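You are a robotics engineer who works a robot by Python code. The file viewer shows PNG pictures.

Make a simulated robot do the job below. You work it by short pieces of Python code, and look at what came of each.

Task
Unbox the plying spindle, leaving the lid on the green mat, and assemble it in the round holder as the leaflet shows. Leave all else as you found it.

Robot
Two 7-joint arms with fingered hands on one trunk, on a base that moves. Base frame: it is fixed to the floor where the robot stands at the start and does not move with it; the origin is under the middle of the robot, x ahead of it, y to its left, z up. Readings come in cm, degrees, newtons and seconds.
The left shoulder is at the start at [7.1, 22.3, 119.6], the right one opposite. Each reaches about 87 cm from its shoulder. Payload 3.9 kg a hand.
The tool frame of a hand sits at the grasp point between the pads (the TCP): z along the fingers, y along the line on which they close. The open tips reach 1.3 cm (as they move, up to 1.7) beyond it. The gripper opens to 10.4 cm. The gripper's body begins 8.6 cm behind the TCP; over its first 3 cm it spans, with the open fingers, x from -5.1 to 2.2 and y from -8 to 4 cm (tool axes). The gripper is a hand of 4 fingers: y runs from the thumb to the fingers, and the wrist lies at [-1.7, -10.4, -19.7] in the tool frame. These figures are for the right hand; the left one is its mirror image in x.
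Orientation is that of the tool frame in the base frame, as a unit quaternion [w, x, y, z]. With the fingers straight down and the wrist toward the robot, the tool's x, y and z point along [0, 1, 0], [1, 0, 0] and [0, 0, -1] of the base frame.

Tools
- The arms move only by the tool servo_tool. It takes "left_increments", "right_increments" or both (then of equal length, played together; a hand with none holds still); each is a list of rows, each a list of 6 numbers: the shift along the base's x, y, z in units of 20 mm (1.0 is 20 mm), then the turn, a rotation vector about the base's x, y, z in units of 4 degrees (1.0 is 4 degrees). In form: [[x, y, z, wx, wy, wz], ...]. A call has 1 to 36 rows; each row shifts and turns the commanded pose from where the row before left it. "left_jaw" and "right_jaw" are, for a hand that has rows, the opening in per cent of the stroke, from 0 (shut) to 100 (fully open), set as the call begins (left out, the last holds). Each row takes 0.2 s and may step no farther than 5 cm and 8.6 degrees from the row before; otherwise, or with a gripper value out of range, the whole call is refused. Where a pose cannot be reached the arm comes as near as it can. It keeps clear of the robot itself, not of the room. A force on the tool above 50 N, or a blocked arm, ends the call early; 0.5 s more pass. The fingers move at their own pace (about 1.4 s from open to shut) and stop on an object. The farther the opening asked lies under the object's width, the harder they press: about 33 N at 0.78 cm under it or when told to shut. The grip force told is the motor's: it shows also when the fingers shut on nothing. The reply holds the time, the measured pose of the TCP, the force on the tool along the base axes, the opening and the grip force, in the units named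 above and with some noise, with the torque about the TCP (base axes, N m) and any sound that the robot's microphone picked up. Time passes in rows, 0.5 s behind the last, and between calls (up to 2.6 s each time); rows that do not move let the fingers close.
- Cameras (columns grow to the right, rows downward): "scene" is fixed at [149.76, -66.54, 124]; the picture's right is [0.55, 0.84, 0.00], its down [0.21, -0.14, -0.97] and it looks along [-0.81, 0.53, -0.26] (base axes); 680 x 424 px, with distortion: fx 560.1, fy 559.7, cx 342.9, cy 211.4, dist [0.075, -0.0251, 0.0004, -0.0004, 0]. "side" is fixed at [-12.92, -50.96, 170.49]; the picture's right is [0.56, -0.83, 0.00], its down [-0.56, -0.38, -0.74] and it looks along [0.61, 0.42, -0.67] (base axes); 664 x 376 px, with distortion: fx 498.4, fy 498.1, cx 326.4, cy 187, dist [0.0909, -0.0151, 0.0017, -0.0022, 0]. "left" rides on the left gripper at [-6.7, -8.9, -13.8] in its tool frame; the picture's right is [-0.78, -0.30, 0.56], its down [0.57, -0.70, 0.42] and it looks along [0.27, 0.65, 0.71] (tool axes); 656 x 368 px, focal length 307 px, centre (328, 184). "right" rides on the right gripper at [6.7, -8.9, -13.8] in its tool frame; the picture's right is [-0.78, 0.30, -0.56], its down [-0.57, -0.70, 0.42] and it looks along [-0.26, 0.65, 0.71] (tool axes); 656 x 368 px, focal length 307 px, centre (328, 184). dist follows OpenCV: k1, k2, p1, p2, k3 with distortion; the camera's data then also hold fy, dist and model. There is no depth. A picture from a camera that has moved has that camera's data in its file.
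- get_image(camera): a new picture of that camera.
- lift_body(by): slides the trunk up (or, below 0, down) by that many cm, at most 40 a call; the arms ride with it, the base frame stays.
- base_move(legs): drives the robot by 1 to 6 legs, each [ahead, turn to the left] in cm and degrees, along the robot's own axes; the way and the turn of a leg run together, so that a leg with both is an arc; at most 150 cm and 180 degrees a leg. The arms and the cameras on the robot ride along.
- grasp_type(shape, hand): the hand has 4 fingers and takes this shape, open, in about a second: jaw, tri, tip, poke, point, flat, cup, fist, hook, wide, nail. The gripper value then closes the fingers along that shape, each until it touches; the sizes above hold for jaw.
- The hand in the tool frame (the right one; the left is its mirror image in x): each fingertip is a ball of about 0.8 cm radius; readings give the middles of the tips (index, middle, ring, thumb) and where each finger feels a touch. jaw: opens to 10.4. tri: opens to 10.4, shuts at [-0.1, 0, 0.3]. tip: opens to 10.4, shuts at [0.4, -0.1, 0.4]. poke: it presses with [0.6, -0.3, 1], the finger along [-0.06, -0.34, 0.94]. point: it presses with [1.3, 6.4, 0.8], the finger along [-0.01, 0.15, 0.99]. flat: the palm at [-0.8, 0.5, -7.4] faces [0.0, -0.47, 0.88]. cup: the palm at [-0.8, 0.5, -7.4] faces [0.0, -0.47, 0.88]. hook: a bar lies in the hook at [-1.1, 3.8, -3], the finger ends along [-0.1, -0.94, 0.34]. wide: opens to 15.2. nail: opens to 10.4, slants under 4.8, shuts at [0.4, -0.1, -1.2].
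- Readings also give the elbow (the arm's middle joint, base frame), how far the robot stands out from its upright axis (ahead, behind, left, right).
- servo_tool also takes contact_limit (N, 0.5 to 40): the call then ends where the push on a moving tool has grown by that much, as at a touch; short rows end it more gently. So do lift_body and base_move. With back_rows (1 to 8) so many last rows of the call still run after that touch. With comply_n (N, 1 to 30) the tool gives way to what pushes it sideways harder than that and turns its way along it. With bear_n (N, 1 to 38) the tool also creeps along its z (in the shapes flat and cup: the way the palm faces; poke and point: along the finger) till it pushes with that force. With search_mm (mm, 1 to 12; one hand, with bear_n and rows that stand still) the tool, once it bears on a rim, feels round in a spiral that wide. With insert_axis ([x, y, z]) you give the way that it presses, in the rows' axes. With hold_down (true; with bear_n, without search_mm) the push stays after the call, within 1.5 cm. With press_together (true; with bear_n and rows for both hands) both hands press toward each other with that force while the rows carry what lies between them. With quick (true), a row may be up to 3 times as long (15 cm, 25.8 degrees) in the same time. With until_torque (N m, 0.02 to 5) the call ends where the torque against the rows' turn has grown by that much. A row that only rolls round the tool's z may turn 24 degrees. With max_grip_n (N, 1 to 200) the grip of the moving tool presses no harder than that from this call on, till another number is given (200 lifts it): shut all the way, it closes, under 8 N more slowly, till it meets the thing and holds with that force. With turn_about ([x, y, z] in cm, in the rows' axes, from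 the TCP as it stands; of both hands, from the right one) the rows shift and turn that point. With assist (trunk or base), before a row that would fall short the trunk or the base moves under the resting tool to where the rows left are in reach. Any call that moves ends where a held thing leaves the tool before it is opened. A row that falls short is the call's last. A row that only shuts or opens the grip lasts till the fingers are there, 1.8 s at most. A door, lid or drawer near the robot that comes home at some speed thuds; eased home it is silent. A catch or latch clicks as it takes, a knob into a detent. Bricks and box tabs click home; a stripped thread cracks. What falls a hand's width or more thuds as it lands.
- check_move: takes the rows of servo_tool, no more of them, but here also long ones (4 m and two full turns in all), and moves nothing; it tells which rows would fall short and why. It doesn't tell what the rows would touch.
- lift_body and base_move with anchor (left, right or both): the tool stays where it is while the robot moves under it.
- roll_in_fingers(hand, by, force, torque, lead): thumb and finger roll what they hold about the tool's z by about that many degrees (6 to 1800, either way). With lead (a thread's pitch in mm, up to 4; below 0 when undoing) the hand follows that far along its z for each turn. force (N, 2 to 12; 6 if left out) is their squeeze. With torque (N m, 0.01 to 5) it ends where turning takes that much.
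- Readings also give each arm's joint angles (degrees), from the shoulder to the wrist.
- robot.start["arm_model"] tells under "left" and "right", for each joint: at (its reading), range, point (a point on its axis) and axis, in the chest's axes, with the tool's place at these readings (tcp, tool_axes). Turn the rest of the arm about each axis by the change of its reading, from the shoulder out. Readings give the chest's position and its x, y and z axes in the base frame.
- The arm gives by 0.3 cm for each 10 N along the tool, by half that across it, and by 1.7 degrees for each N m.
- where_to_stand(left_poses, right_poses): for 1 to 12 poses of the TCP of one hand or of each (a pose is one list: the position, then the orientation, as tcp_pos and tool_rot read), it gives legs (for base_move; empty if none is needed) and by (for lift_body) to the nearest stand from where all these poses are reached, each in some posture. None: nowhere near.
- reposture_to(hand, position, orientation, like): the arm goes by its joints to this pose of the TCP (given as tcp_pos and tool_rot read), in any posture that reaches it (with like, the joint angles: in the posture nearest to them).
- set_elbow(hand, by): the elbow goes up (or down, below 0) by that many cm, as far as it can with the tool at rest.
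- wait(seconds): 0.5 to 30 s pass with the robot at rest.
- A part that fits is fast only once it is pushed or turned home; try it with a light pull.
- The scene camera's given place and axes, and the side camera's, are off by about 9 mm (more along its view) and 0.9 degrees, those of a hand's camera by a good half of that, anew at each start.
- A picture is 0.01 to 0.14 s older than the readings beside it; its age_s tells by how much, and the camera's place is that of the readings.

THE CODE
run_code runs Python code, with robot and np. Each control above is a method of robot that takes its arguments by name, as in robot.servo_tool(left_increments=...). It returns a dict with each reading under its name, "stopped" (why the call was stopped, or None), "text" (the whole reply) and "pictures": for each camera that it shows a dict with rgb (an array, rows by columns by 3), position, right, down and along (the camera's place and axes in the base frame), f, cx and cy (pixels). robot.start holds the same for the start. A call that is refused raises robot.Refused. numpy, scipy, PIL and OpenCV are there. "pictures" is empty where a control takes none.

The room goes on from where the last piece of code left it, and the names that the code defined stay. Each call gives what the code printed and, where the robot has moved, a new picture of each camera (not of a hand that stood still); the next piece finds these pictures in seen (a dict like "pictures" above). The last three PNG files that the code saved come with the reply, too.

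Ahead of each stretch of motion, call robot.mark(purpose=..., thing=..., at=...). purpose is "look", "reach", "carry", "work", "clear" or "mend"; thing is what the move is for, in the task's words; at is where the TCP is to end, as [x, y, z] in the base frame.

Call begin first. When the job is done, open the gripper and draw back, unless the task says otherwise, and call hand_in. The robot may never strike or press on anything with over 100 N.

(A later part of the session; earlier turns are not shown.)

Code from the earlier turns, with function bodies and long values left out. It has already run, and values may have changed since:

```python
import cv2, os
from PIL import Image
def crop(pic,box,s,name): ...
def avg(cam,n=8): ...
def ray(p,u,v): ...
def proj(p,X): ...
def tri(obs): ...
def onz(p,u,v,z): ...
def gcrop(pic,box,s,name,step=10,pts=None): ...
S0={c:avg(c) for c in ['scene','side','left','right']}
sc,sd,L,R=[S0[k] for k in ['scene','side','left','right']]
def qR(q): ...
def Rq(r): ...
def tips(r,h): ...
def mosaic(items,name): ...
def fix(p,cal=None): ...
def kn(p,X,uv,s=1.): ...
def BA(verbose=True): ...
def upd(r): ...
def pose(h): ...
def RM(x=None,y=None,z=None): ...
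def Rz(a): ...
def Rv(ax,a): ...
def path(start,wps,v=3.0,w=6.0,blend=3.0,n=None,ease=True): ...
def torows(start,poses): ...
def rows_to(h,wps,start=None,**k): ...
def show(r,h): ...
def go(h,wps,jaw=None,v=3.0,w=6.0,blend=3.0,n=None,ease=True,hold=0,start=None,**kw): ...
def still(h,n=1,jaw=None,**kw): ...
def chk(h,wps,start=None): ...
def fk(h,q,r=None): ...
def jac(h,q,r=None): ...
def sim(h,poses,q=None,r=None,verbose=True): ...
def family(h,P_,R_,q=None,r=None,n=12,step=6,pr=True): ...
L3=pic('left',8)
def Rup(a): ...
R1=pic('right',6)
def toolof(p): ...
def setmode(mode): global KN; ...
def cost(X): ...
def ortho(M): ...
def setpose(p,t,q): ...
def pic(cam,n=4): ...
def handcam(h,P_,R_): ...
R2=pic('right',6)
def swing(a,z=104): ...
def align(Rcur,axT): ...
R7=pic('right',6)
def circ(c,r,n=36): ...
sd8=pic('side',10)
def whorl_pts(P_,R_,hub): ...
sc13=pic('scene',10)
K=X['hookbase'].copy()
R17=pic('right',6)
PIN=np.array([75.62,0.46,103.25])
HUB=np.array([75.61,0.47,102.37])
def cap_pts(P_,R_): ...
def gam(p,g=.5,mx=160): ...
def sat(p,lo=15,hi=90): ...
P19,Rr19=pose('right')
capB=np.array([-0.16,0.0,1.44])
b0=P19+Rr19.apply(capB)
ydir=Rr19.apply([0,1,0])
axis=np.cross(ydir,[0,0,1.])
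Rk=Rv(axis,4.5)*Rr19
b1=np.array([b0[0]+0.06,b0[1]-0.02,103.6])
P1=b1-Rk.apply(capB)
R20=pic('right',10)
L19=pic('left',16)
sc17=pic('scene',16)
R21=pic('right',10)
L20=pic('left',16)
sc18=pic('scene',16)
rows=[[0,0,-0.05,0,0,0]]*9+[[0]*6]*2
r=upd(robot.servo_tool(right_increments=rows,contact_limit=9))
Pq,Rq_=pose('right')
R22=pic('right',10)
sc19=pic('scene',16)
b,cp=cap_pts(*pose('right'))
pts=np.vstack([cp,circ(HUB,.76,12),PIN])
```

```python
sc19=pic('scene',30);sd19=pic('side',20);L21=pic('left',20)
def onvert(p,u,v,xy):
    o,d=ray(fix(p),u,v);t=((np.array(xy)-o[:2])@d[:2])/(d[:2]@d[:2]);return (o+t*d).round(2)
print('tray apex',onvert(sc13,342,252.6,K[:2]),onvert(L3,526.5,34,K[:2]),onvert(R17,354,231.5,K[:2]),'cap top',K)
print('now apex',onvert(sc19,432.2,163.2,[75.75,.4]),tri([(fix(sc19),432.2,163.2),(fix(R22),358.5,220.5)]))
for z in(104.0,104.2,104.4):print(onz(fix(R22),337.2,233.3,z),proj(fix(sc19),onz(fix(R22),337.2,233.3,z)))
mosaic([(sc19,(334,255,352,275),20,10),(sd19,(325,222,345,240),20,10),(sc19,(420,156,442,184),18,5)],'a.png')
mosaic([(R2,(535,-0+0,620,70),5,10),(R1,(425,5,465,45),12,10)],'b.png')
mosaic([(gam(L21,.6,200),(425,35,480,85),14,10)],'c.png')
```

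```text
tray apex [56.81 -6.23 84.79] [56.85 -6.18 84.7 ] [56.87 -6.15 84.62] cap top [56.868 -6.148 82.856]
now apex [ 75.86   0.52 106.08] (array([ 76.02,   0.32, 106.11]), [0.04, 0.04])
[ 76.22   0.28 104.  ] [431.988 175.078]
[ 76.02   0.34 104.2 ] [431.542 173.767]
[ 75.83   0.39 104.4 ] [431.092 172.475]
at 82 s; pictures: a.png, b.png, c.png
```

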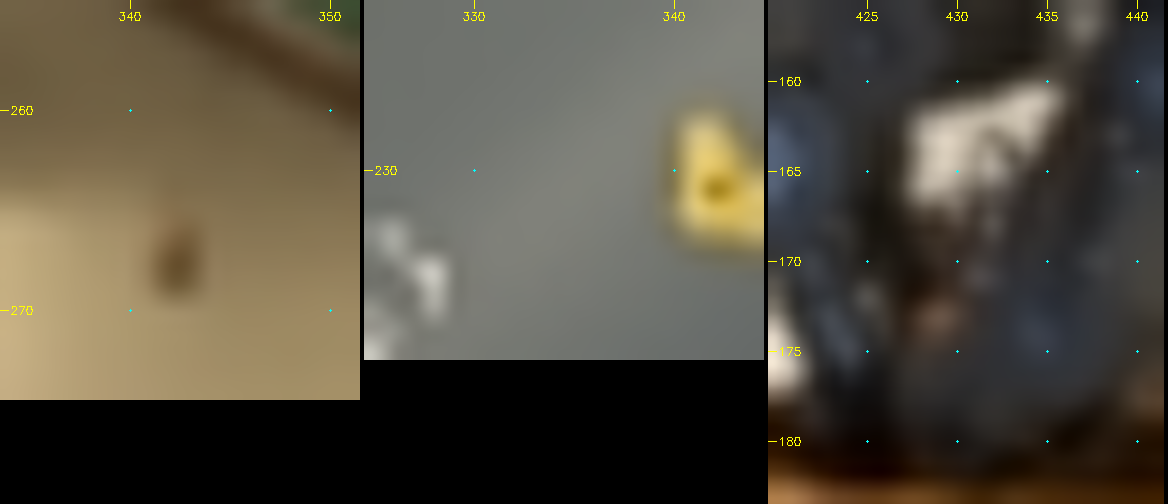

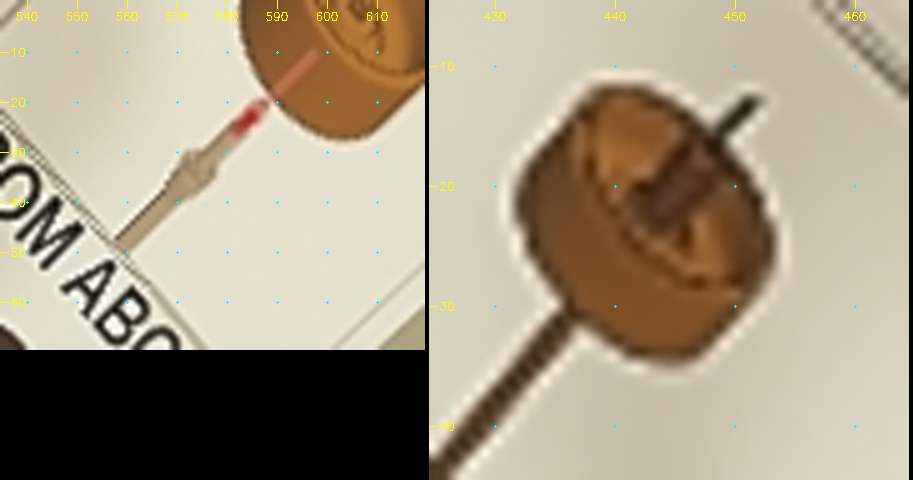

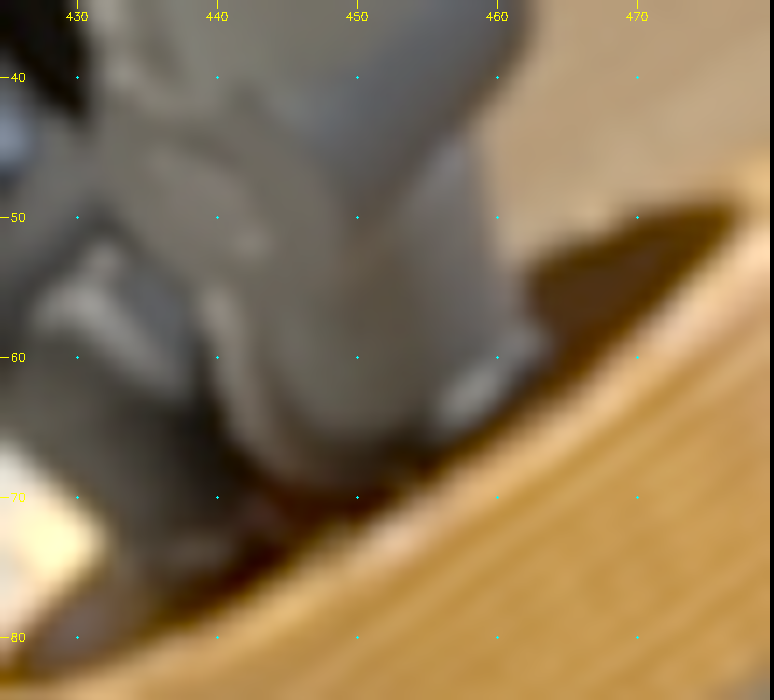

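```python
rows=[[0]*6]*2+[[-0.02,0,-0.06,0,0,0]]*5+[[0,0,-0.06,0,0,0]]*5+[[0]*6]*2
r=upd(robot.servo_tool(right_increments=rows,right_jaw=0,max_grip_n=30,contact_limit=15));show(r,'right');print(r['right_fingertips'])
print([l for l in r['text'].split('\n') if 'sound' in l or 'click' in l or 'hear' in l])
Pq,Rq_=pose('right');print(Pq+Rq_.apply(capB))
R23=pic('right',10);L22=pic('left',16);sc20=pic('scene',20)
mosaic([(gam(sc19,.7,200),(408,155,452,200),14,10),(gam(sc20,.7,200),(408,155,452,200),14,10)],'a.png')
mosaic([(gam(R22,.7,160),(290,205,370,275),7.5,10),(gam(R23,.7,160),(290,205,370,275),7.5,10)],'b.png')
```

```text
t 84.7 stopped: None {'tcp_pos': [75.33, 0.47, 104.01], 'tool_rot': [0.034, 0.607, 0.793, 0.042], 'wrist_force': [2.2, -0.9, 16.8], 'ft_torque': [-0.04, -0.18, 0.01], 'grip_width': 0.12, 'finger_force': 29.6, 'joint angles': [65.0, 13.7, -34.5, 66.1, 27.9, -72.5, 30.1], 'elbow': [36.03, -21.63, 110.13]}
  extra {'left_mean force': [0.06, -0.16, 0.03], 'right_mean force': [0.82, -0.2, 17.2], 'right_touch': [[0.42, 0.39, 0.41], [-0.67, 0.53, 0.74], None, [-0.13, -0.25, 0.18]], "right joints allow a turn about the tool's z of": [60.0, -50.0], 'stops so far': 1}
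[[0.72, 0.53, 0.38], [-1.06, 0.83, 0.37], [-3.0, -0.49, -6.35], [-0.06, -0.9, 0.21]]
[]
[ 75.523   0.352 102.579]
at 85 s; pictures: scene, side, a.png, b.png
```

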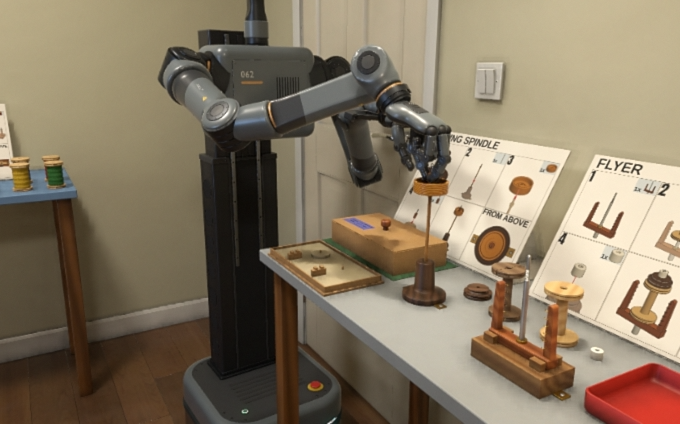

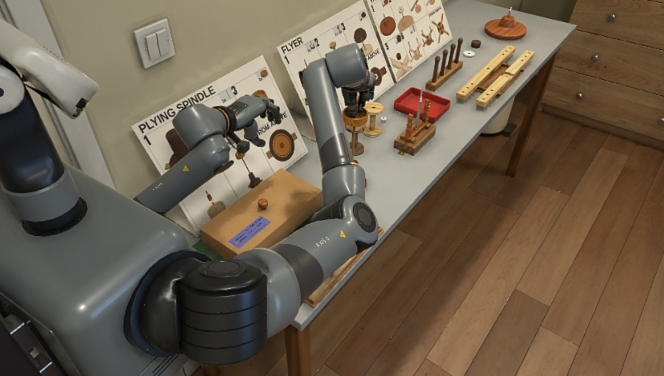

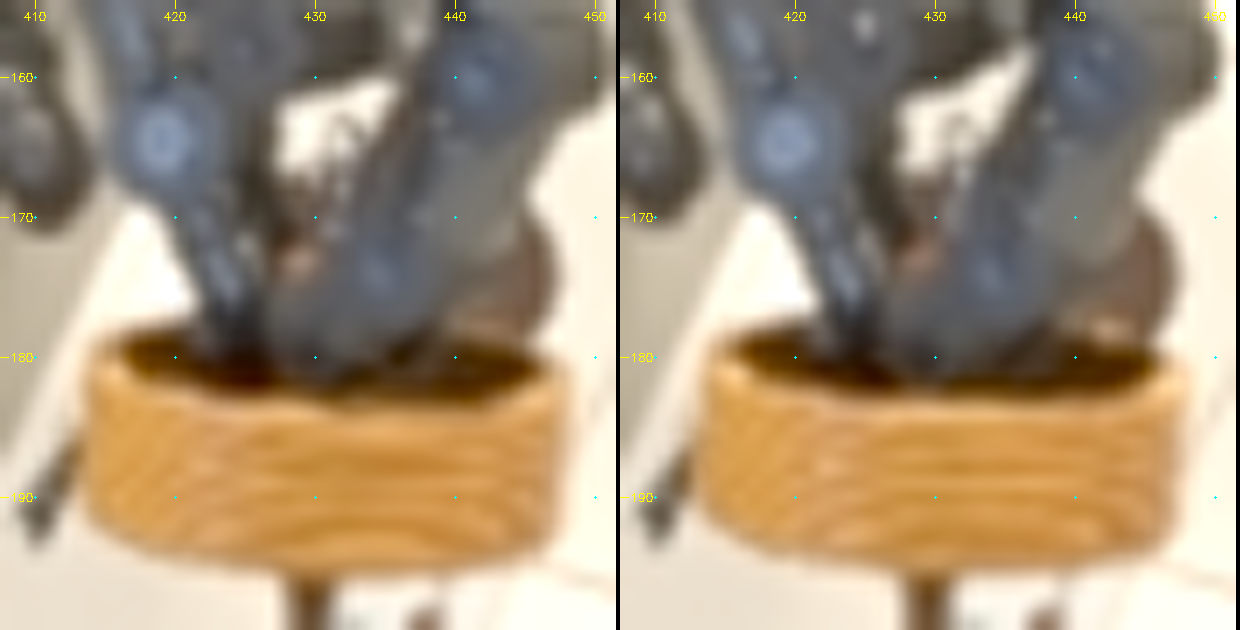

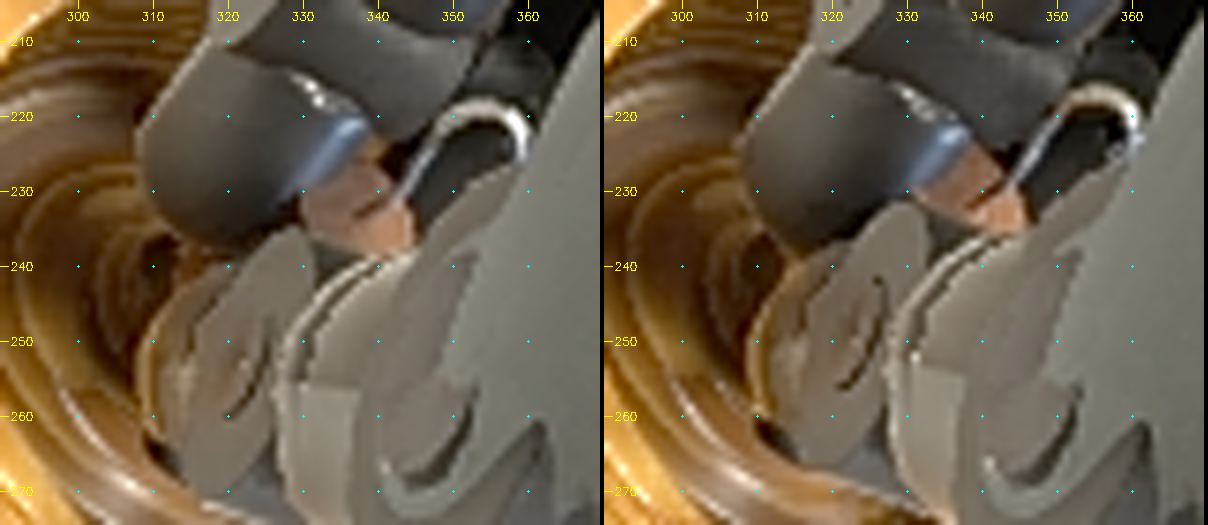

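```python
rows=[[0,0,0.2,0,0,0]]*3+[[0,0,0.1,0,0,0]]*3+[[0]*6]*3
r=upd(robot.servo_tool(right_increments=rows));show(r,'right');print(r['right_fingertips'])
Pq,Rq_=pose('right');print(Pq+Rq_.apply(capB))
R24=pic('right',10);L23=pic('left',16);sc21=pic('scene',20)
mosaic([(gam(sc20,.7,200),(408,150,452,200),14,10),(gam(sc21,.7,200),(408,150,452,200),14,10)],'a.png')
mosaic([(gam(R23,.7,160),(290,205,370,275),7.5,10),(gam(R24,.7,160),(290,205,370,275),7.5,10)],'b.png')
mosaic([(gam(L22,.7,200),(415,35,495,110),7.5,10),(gam(L23,.7,200),(415,35,495,110),7.5,10)],'c.png')
```

```text
t 86.6 stopped: None {'tcp_pos': [75.51, 0.47, 104.42], 'tool_rot': [0.026, 0.609, 0.792, 0.034], 'wrist_force': [0.6, -0.2, -0.2], 'ft_torque': [0.02, -0.04, -0.01], 'grip_width': 0.1, 'finger_force': 21.0, 'joint angles': [66.1, 13.7, -33.9, 65.8, 28.9, -74.1, 29.7], 'elbow': [36.31, -21.17, 110.68]}
  extra {'left_mean force': [0.38, 0.27, 0.12], 'right_mean force': [-0.14, 0.14, -0.1], 'right_touch': [[0.36, 0.54, 0.43], [-0.79, 0.43, 0.58], None, [-0.12, -0.32, 0.29]], "right joints allow a turn about the tool's z of": [60.0, -50.0], 'stops so far': 1}
[[0.72, 0.53, 0.38], [-1.06, 0.83, 0.37], [-3.0, -0.49, -6.35], [-0.04, -0.94, 0.17]]
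[ 75.67    0.347 102.985]
at 87 s; pictures: scene, right, side, a.png, b.png, c.png
```

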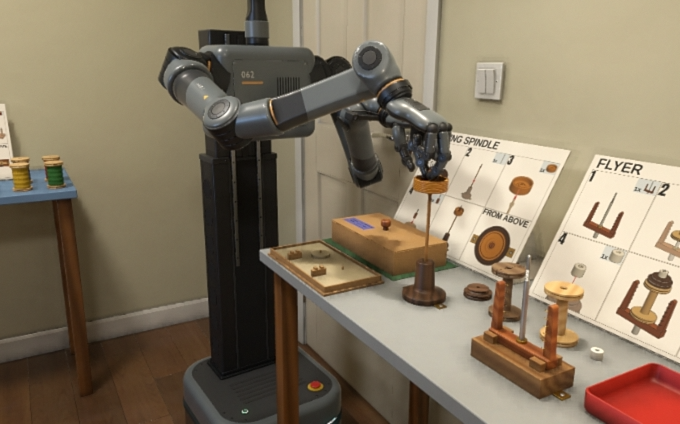

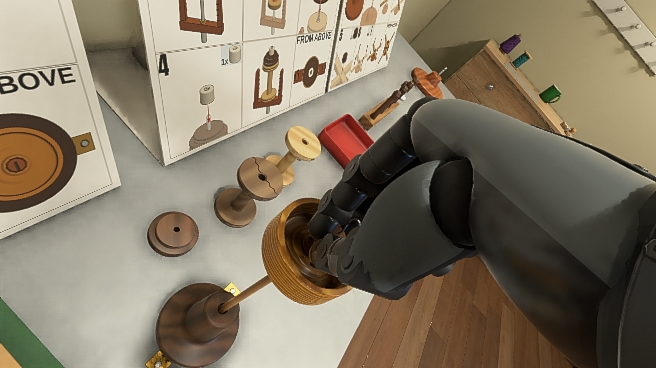

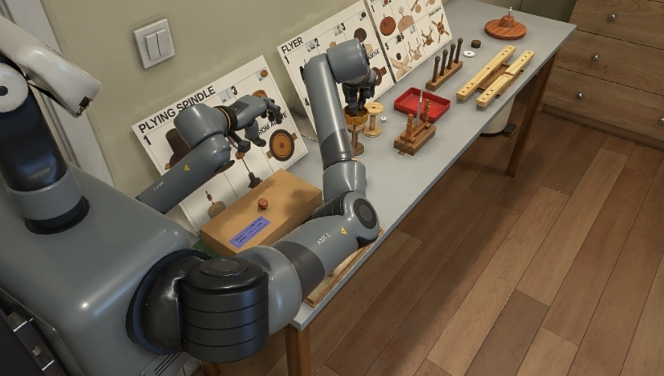

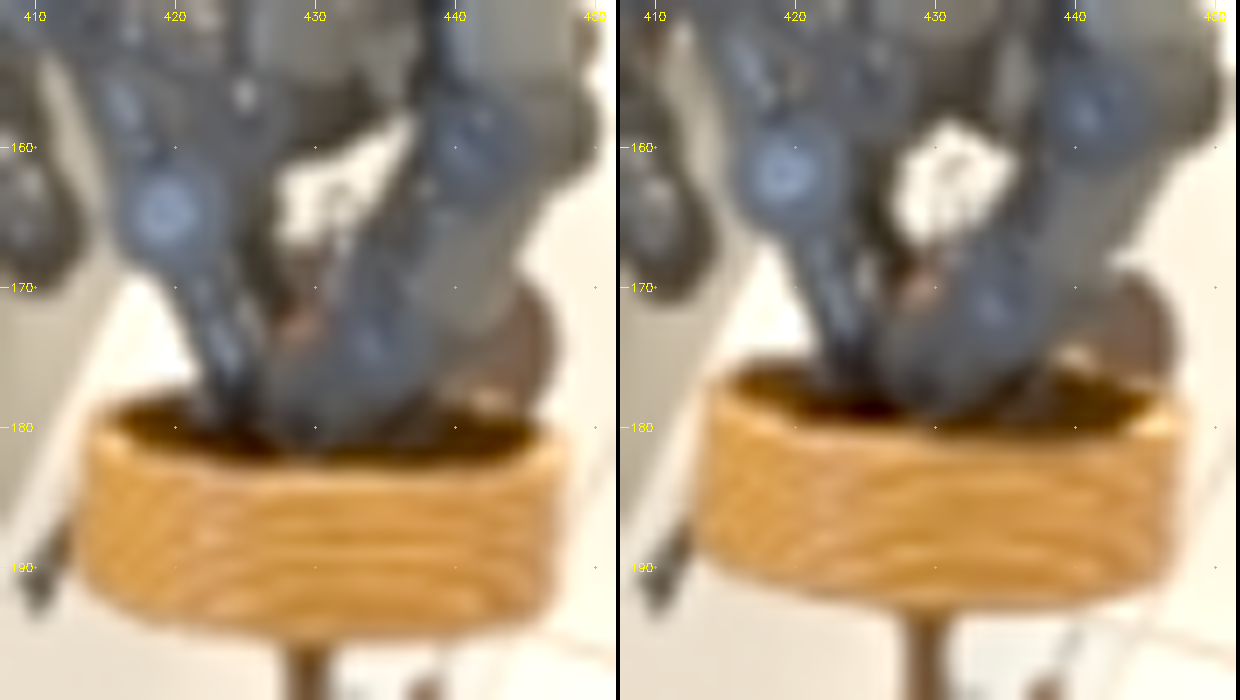

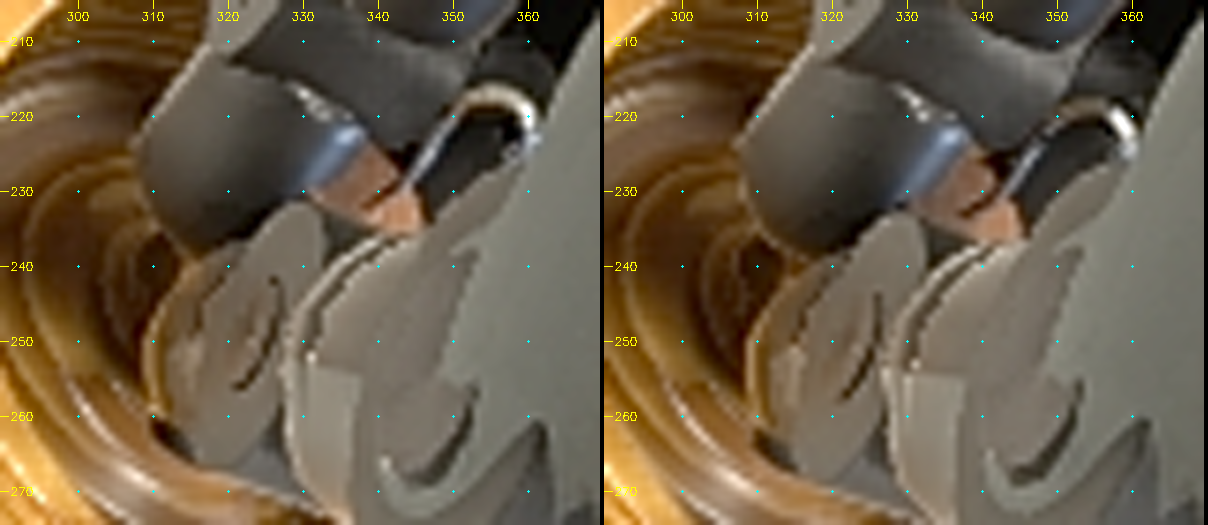

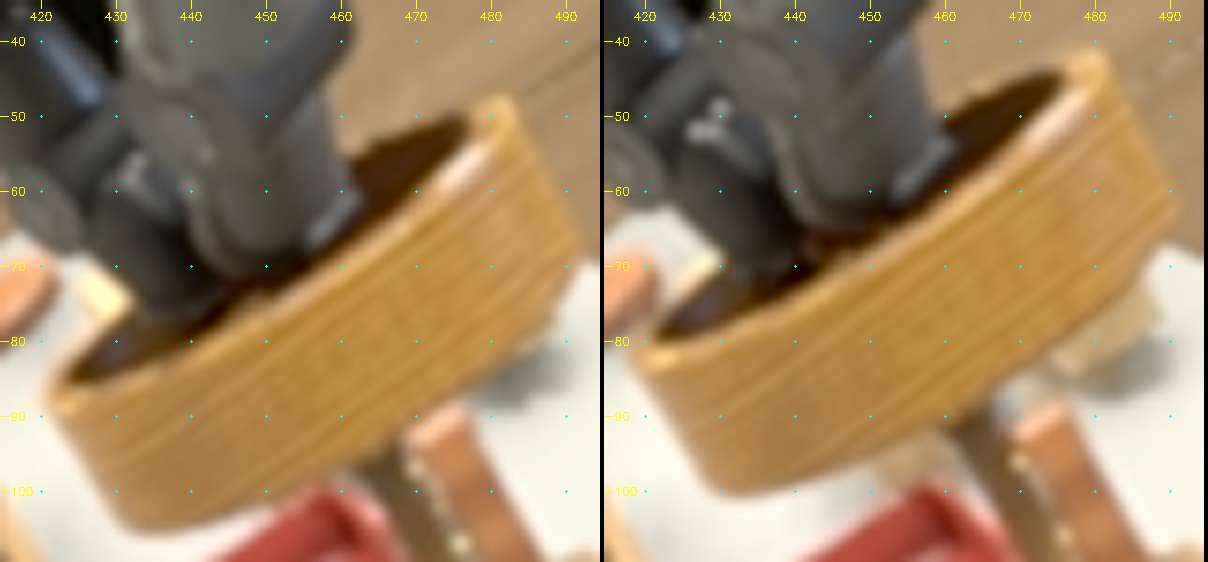

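```python
BL=tri([(fix(sc),387,230.5),(fix(sd),198.3,236.5)])[0];TRc=tri([(fix(sc),570.5,150.2),(fix(sd),263,54.6)])[0];TLc=tri([(fix(sc),436.7,129.6),(fix(sd8),131.5,125)])[0]
eu=np.array([np.cos(np.radians(-3.3)),np.sin(np.radians(-3.3)),0]);ev=TRc-BL;ev-=eu*(ev@eu);Hh=np.linalg.norm(ev);ev/=Hh;print(BL,TRc,TLc,Hh,ev)
def rect(p,u0,u1,v0,v1,s):
    U,V=np.meshgrid(np.arange(u0,u1,1/s),np.arange(v1,v0,-1/s))
    Xs=BL+U.reshape(-1,1)*eu+V.reshape(-1,1)*ev
    uv=proj(fix(p),Xs).astype(np.float32)
    return cv2.remap(p['rgb'],uv[:,0].reshape(U.shape),uv[:,1].reshape(U.shape),cv2.INTER_CUBIC)
a=rect(R1,17,25,5,14,70);b=rect(S0['scene'],17,25,5,14,70)
Image.fromarray(np.hstack([a,b])).save('a.png')
Image.fromarray(np.hstack([rect(S0['scene'],2,14,0,14,40),rect(S0['side'],2,14,0,14,40),rect(S0['left'],2,14,0,14,40)])).save('b.png')
Image.fromarray(np.hstack([rect(R7,28,42,13,27,45),rect(L3,28,42,13,27,45)])).save('c.png')
```

```text
[37.84 20.42 80.57] [ 80.79  32.69 106.47] [ 38.96  35.23 106.51] 29.791746160359775 [0.028 0.493 0.869]
at 87 s; pictures: a.png, b.png, c.png
```

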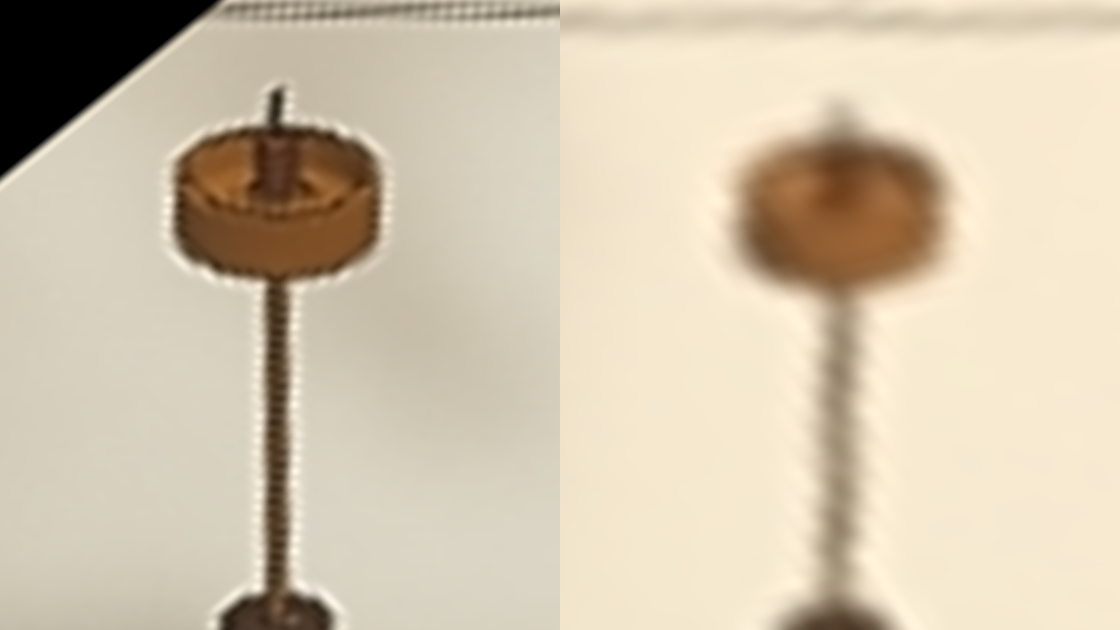

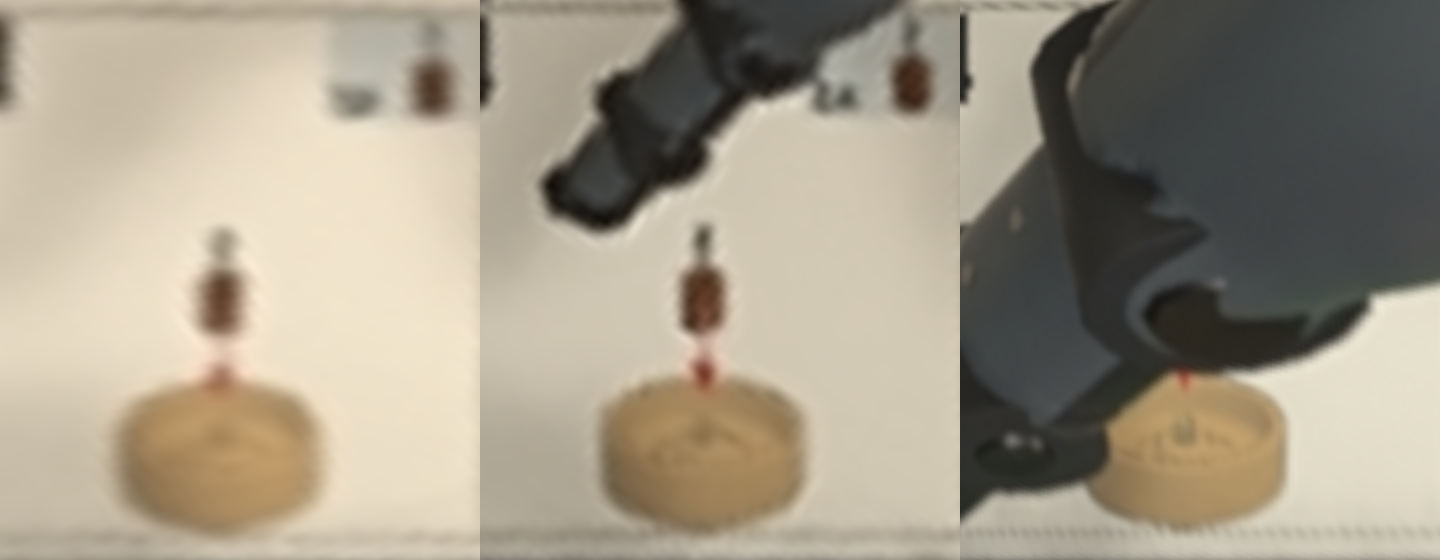

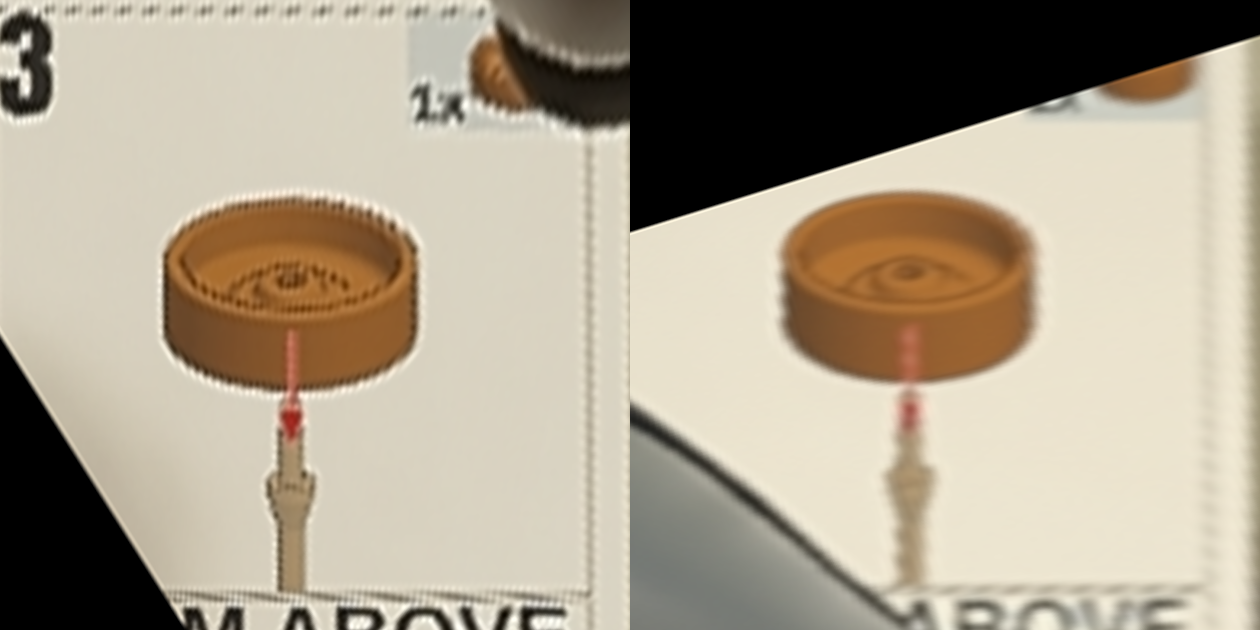

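```python
r=upd(robot.servo_tool(right_increments=[[0,0,-0.1,0,0,0]]*2));show(r,'right')
r=still('right',2,jaw=17);print(r['right_fingertips'])
R25=pic('right',12);L24=pic('left',16);sc22=pic('scene',24)
mosaic([(gam(sc20,.7,200),(408,150,452,200),14,10),(gam(sc22,.7,200),(408,150,452,200),14,10)],'a.png')
mosaic([(gam(R25,.7,160),(285,200,375,280),10,10)],'b.png')
mosaic([(gam(L24,.7,200),(415,35,495,110),10,10)],'c.png')
```

```text
t 87.3 stopped: None {'tcp_pos': [75.42, 0.42, 104.11], 'tool_rot': [0.027, 0.609, 0.792, 0.035], 'wrist_force': [0.5, 0.7, 0.1], 'ft_torque': [-0.05, -0.05, -0.02], 'grip_width': 0.1, 'finger_force': 21.2, 'joint angles': [65.7, 13.7, -34.0, 65.9, 28.7, -73.8, 29.7], 'elbow': [36.0, -21.4, 110.7]}
  extra {'right_touch': [[0.39, 0.48, 0.45], [-0.73, 0.51, 0.56], None, [-0.07, -0.36, 0.27]], "right joints allow a turn about the tool's z of": [60.0, -50.0], 'stops so far': 1}
t 88.9 stopped: None {'tcp_pos': [75.45, 0.39, 104.06], 'tool_rot': [0.026, 0.609, 0.792, 0.035], 'wrist_force': [0.1, -0.3, -0.1], 'ft_torque': [-0.02, 0.02, 0.0], 'grip_width': 1.88, 'finger_force': 0.1, 'joint angles': [65.7, 13.7, -34.0, 65.7, 28.8, -73.8, 29.7], 'elbow': [36.0, -21.4, 110.7]}
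  extra {'left_mean force': [0.16, -0.12, 0.09], 'right_mean force': [-0.06, 0.23, 0.14], "right joints allow a turn about the tool's z of": [60.0, -50.0], 'stops so far': 1}
[[0.81, 1.78, 0.4], [-1.1, 1.71, 0.41], [-3.01, -0.62, -5.44], [0.0, -1.73, 0.36]]
at 89 s; pictures: scene, right, side, a.png, b.png, c.png
```

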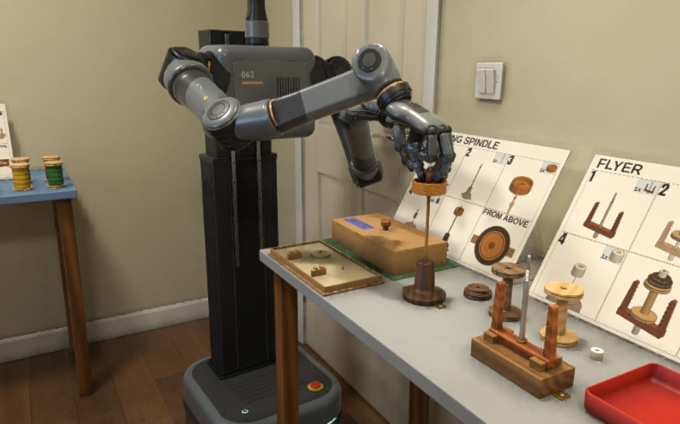

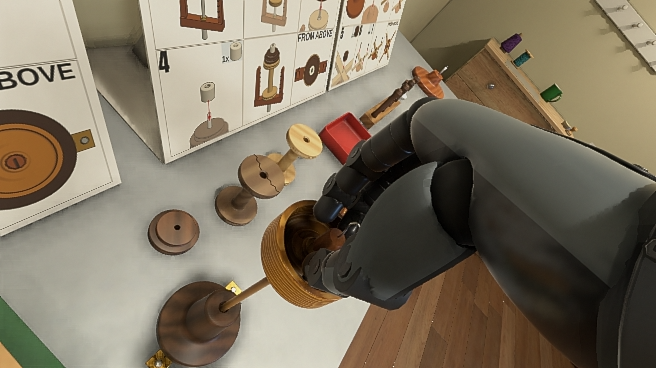

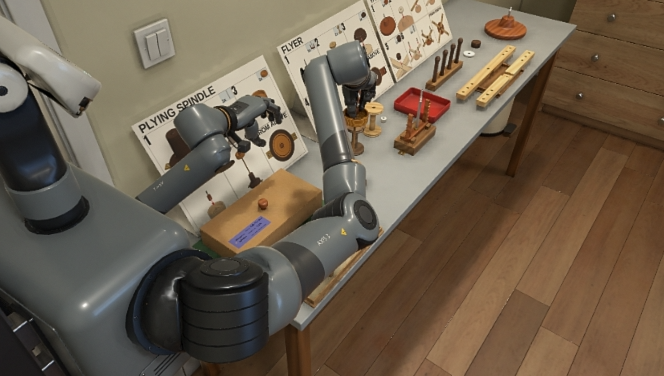

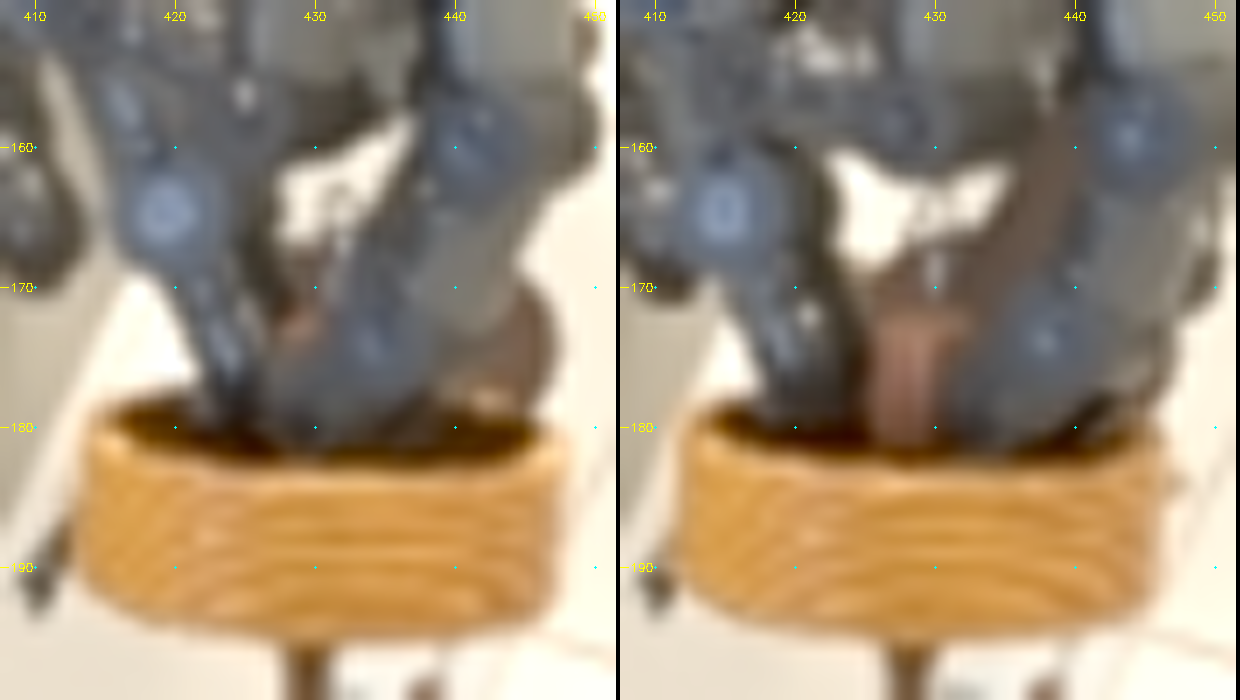

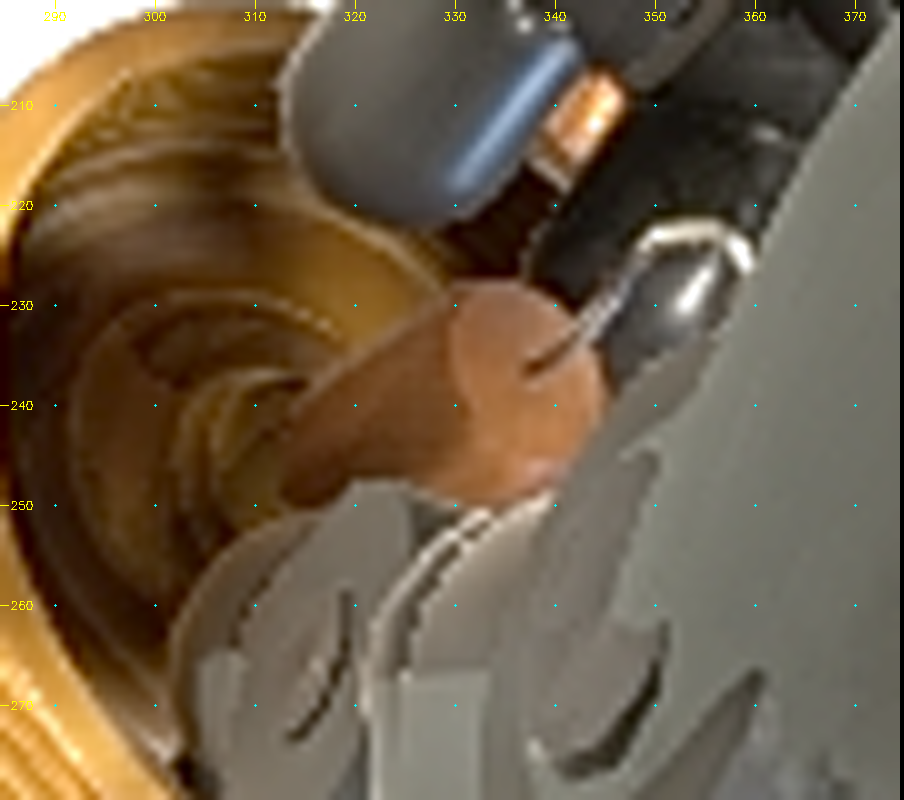

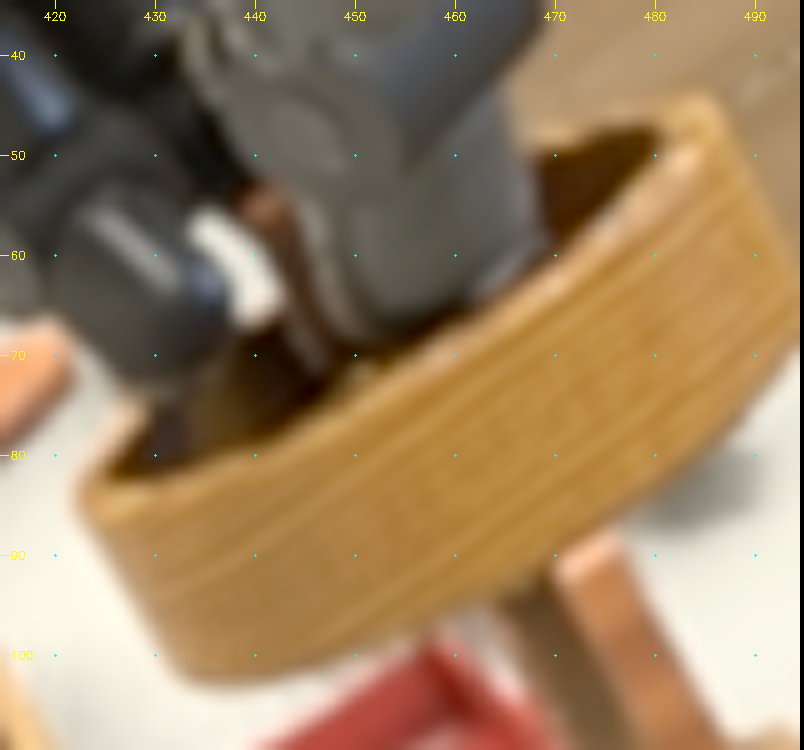

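```python
ct=tri([(fix(R25),337.2,236.8),(fix(sc22),429.4,172.7)]);print('cap top',ct)
ct=ct[0]
rimc=tri([(fix(sc22),429.0,180.0),(fix(L24),454.5,65.5)]);print('rim',rimc)
hb=np.array([ct[0]-.02,ct[1]+.03,102.37])
pts=np.vstack([circ(ct,.56,14),circ(ct-[0,0,1.55],.56,14),circ(hb,.76,24),circ(hb+[0,0,.63],3.05,60)])
mosaic([(gam(R25,.6,130),(275,195,365,280),11,10,proj(fix(R25),pts))],'a.png')
mosaic([(gam(L24,.6,160),(415,35,495,100),12,10,proj(fix(L24),pts))],'b.png')
mosaic([(gam(sc22,.7,200),(408,158,452,198),18,10,proj(fix(sc22),pts))],'c.png')
```

```text
cap top (array([ 75.58,   0.24, 104.34]), [0.03, 0.03])
rim (array([ 75.64,   0.05, 102.93]), [0.12, 0.12])
at 89 s; pictures: a.png, b.png, c.png
```

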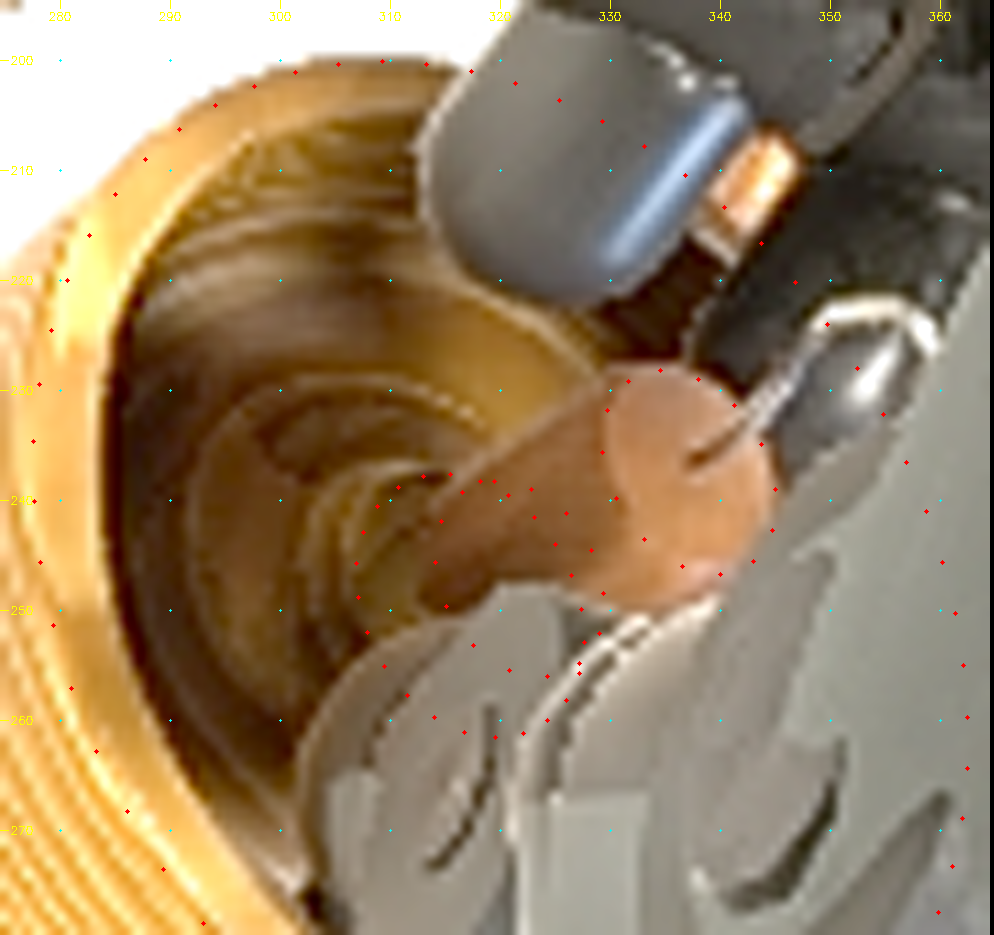

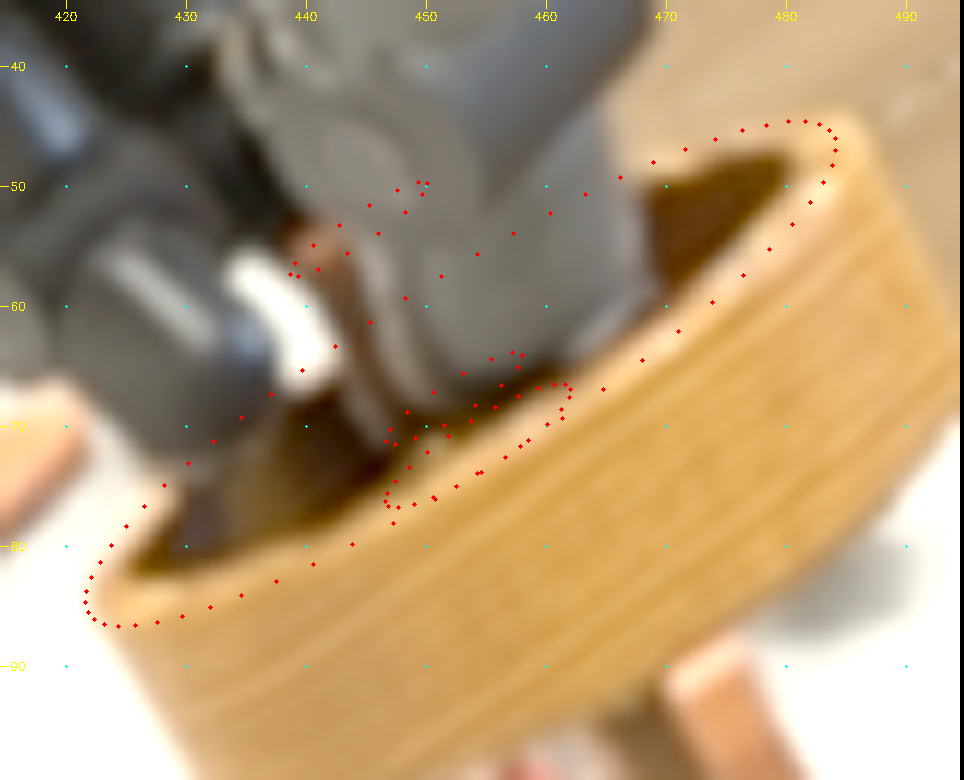

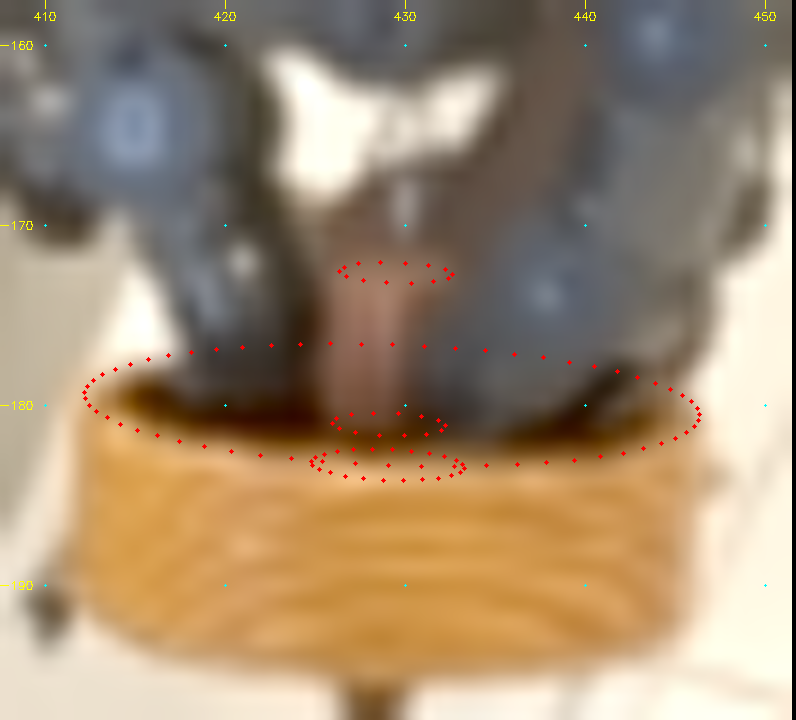

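```python
robot.mark(purpose='work',thing='hook',at=[75.2,0.55,103.8])
r=upd(robot.servo_tool(right_increments=[[0,0,0.09,0,0,0]]+[[0]*6]*3,right_jaw=0,max_grip_n=33));show(r,'right');print(r['right_fingertips'])
rows=[[-0.035,0.025,-0.08,0,0,0]]*3+[[0,0,-0.08,0,0,0]]*12+[[0]*6]*2
r=upd(robot.servo_tool(right_increments=rows,contact_limit=28));show(r,'right');print(r['right_fingertips'])
print(r['text'][-500:])
R26=pic('right',12);L25=pic('left',16);sc23=pic('scene',24)
mosaic([(gam(sc22,.7,200),(408,150,452,200),14,10),(gam(sc23,.7,200),(408,150,452,200),14,10)],'a.png')
mosaic([(gam(R23,.7,160),(290,205,370,275),7.5,10),(gam(R26,.7,160),(290,205,370,275),7.5,10)],'b.png')
```

```text
t 90.1 stopped: None {'tcp_pos': [75.41, 0.35, 104.2], 'tool_rot': [0.026, 0.609, 0.792, 0.035], 'wrist_force': [-0.8, -0.3, 0.0], 'ft_torque': [0.0, -0.05, 0.02], 'grip_width': 0.37, 'finger_force': 23.3, 'joint angles': [65.9, 13.6, -33.9, 65.7, 28.8, -73.9, 29.7], 'elbow': [35.78, -21.54, 110.68]}
  extra {'left_mean force': [-0.32, -0.19, -0.3], 'right_mean force': [-0.28, 0.11, -0.06], 'right_touch': [[0.4, 0.74, 0.4], [-0.74, 0.58, 0.36], None, [-0.03, -0.26, 0.23]], "right joints allow a turn about the tool's z of": [60.0, -50.0], 'stops so far': 1}
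[[0.82, 0.99, 0.41], [-1.13, 0.91, 0.39], [-2.98, -0.74, -5.68], [0.09, -0.75, 0.22]]
t 93.6 stopped: None {'tcp_pos': [75.08, 0.58, 103.52], 'tool_rot': [0.034, 0.607, 0.792, 0.043], 'wrist_force': [0.1, -1.4, 21.3], 'ft_torque': [0.0, -0.12, -0.02], 'grip_width': 0.43, 'finger_force': 33.3, 'joint angles': [64.2, 13.4, -34.5, 66.7, 27.1, -72.3, 30.4], 'elbow': [35.61, -21.54, 109.75]}
  extra {'left_mean force': [0.19, -0.02, -0.04], 'right_mean force': [-0.59, -1.51, 22.45], 'right_touch': [[0.39, 0.84, 0.31], [-0.78, 0.82, 0.42], None, [0.02, -0.08, 0.25]], "right joints allow a turn about the tool's z of": [60.0, -60.0], 'stops so far': 1}
[[0.91, 0.97, 0.22], [-1.07, 0.94, 0.33], [-2.98, -0.48, -6.42], [0.28, -0.59, 0.11]]
ght_touch: [[0.39, 0.84, 0.31], [-0.78, 0.82, 0.42], -, [0.02, -0.08, 0.25]]
right_joint angles: [64.2, 13.4, -34.5, 66.7, 27.1, -72.3, 30.4]
right_elbow: [35.61, -21.54, 109.75]
right joints allow a turn about the tool's z of: [60.0, -60.0]
trunk travel left (down, up): [-64.9, 29.1]
robot x, y, heading: [0.1, 0.19, -0.2]
stands out: [80.2, 23.5, 35.2, 29.5]
chest position: [-0.37, -0.02, 119.7]
chest axes: [[1.0, -0.0001, 0.0035], [0.0001, 1.0, 0.0004], [-0.0035, -0.0004, 1.0]]
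stops so far: 1
at 94 s; pictures: scene, right, left, side, a.png, b.png
```

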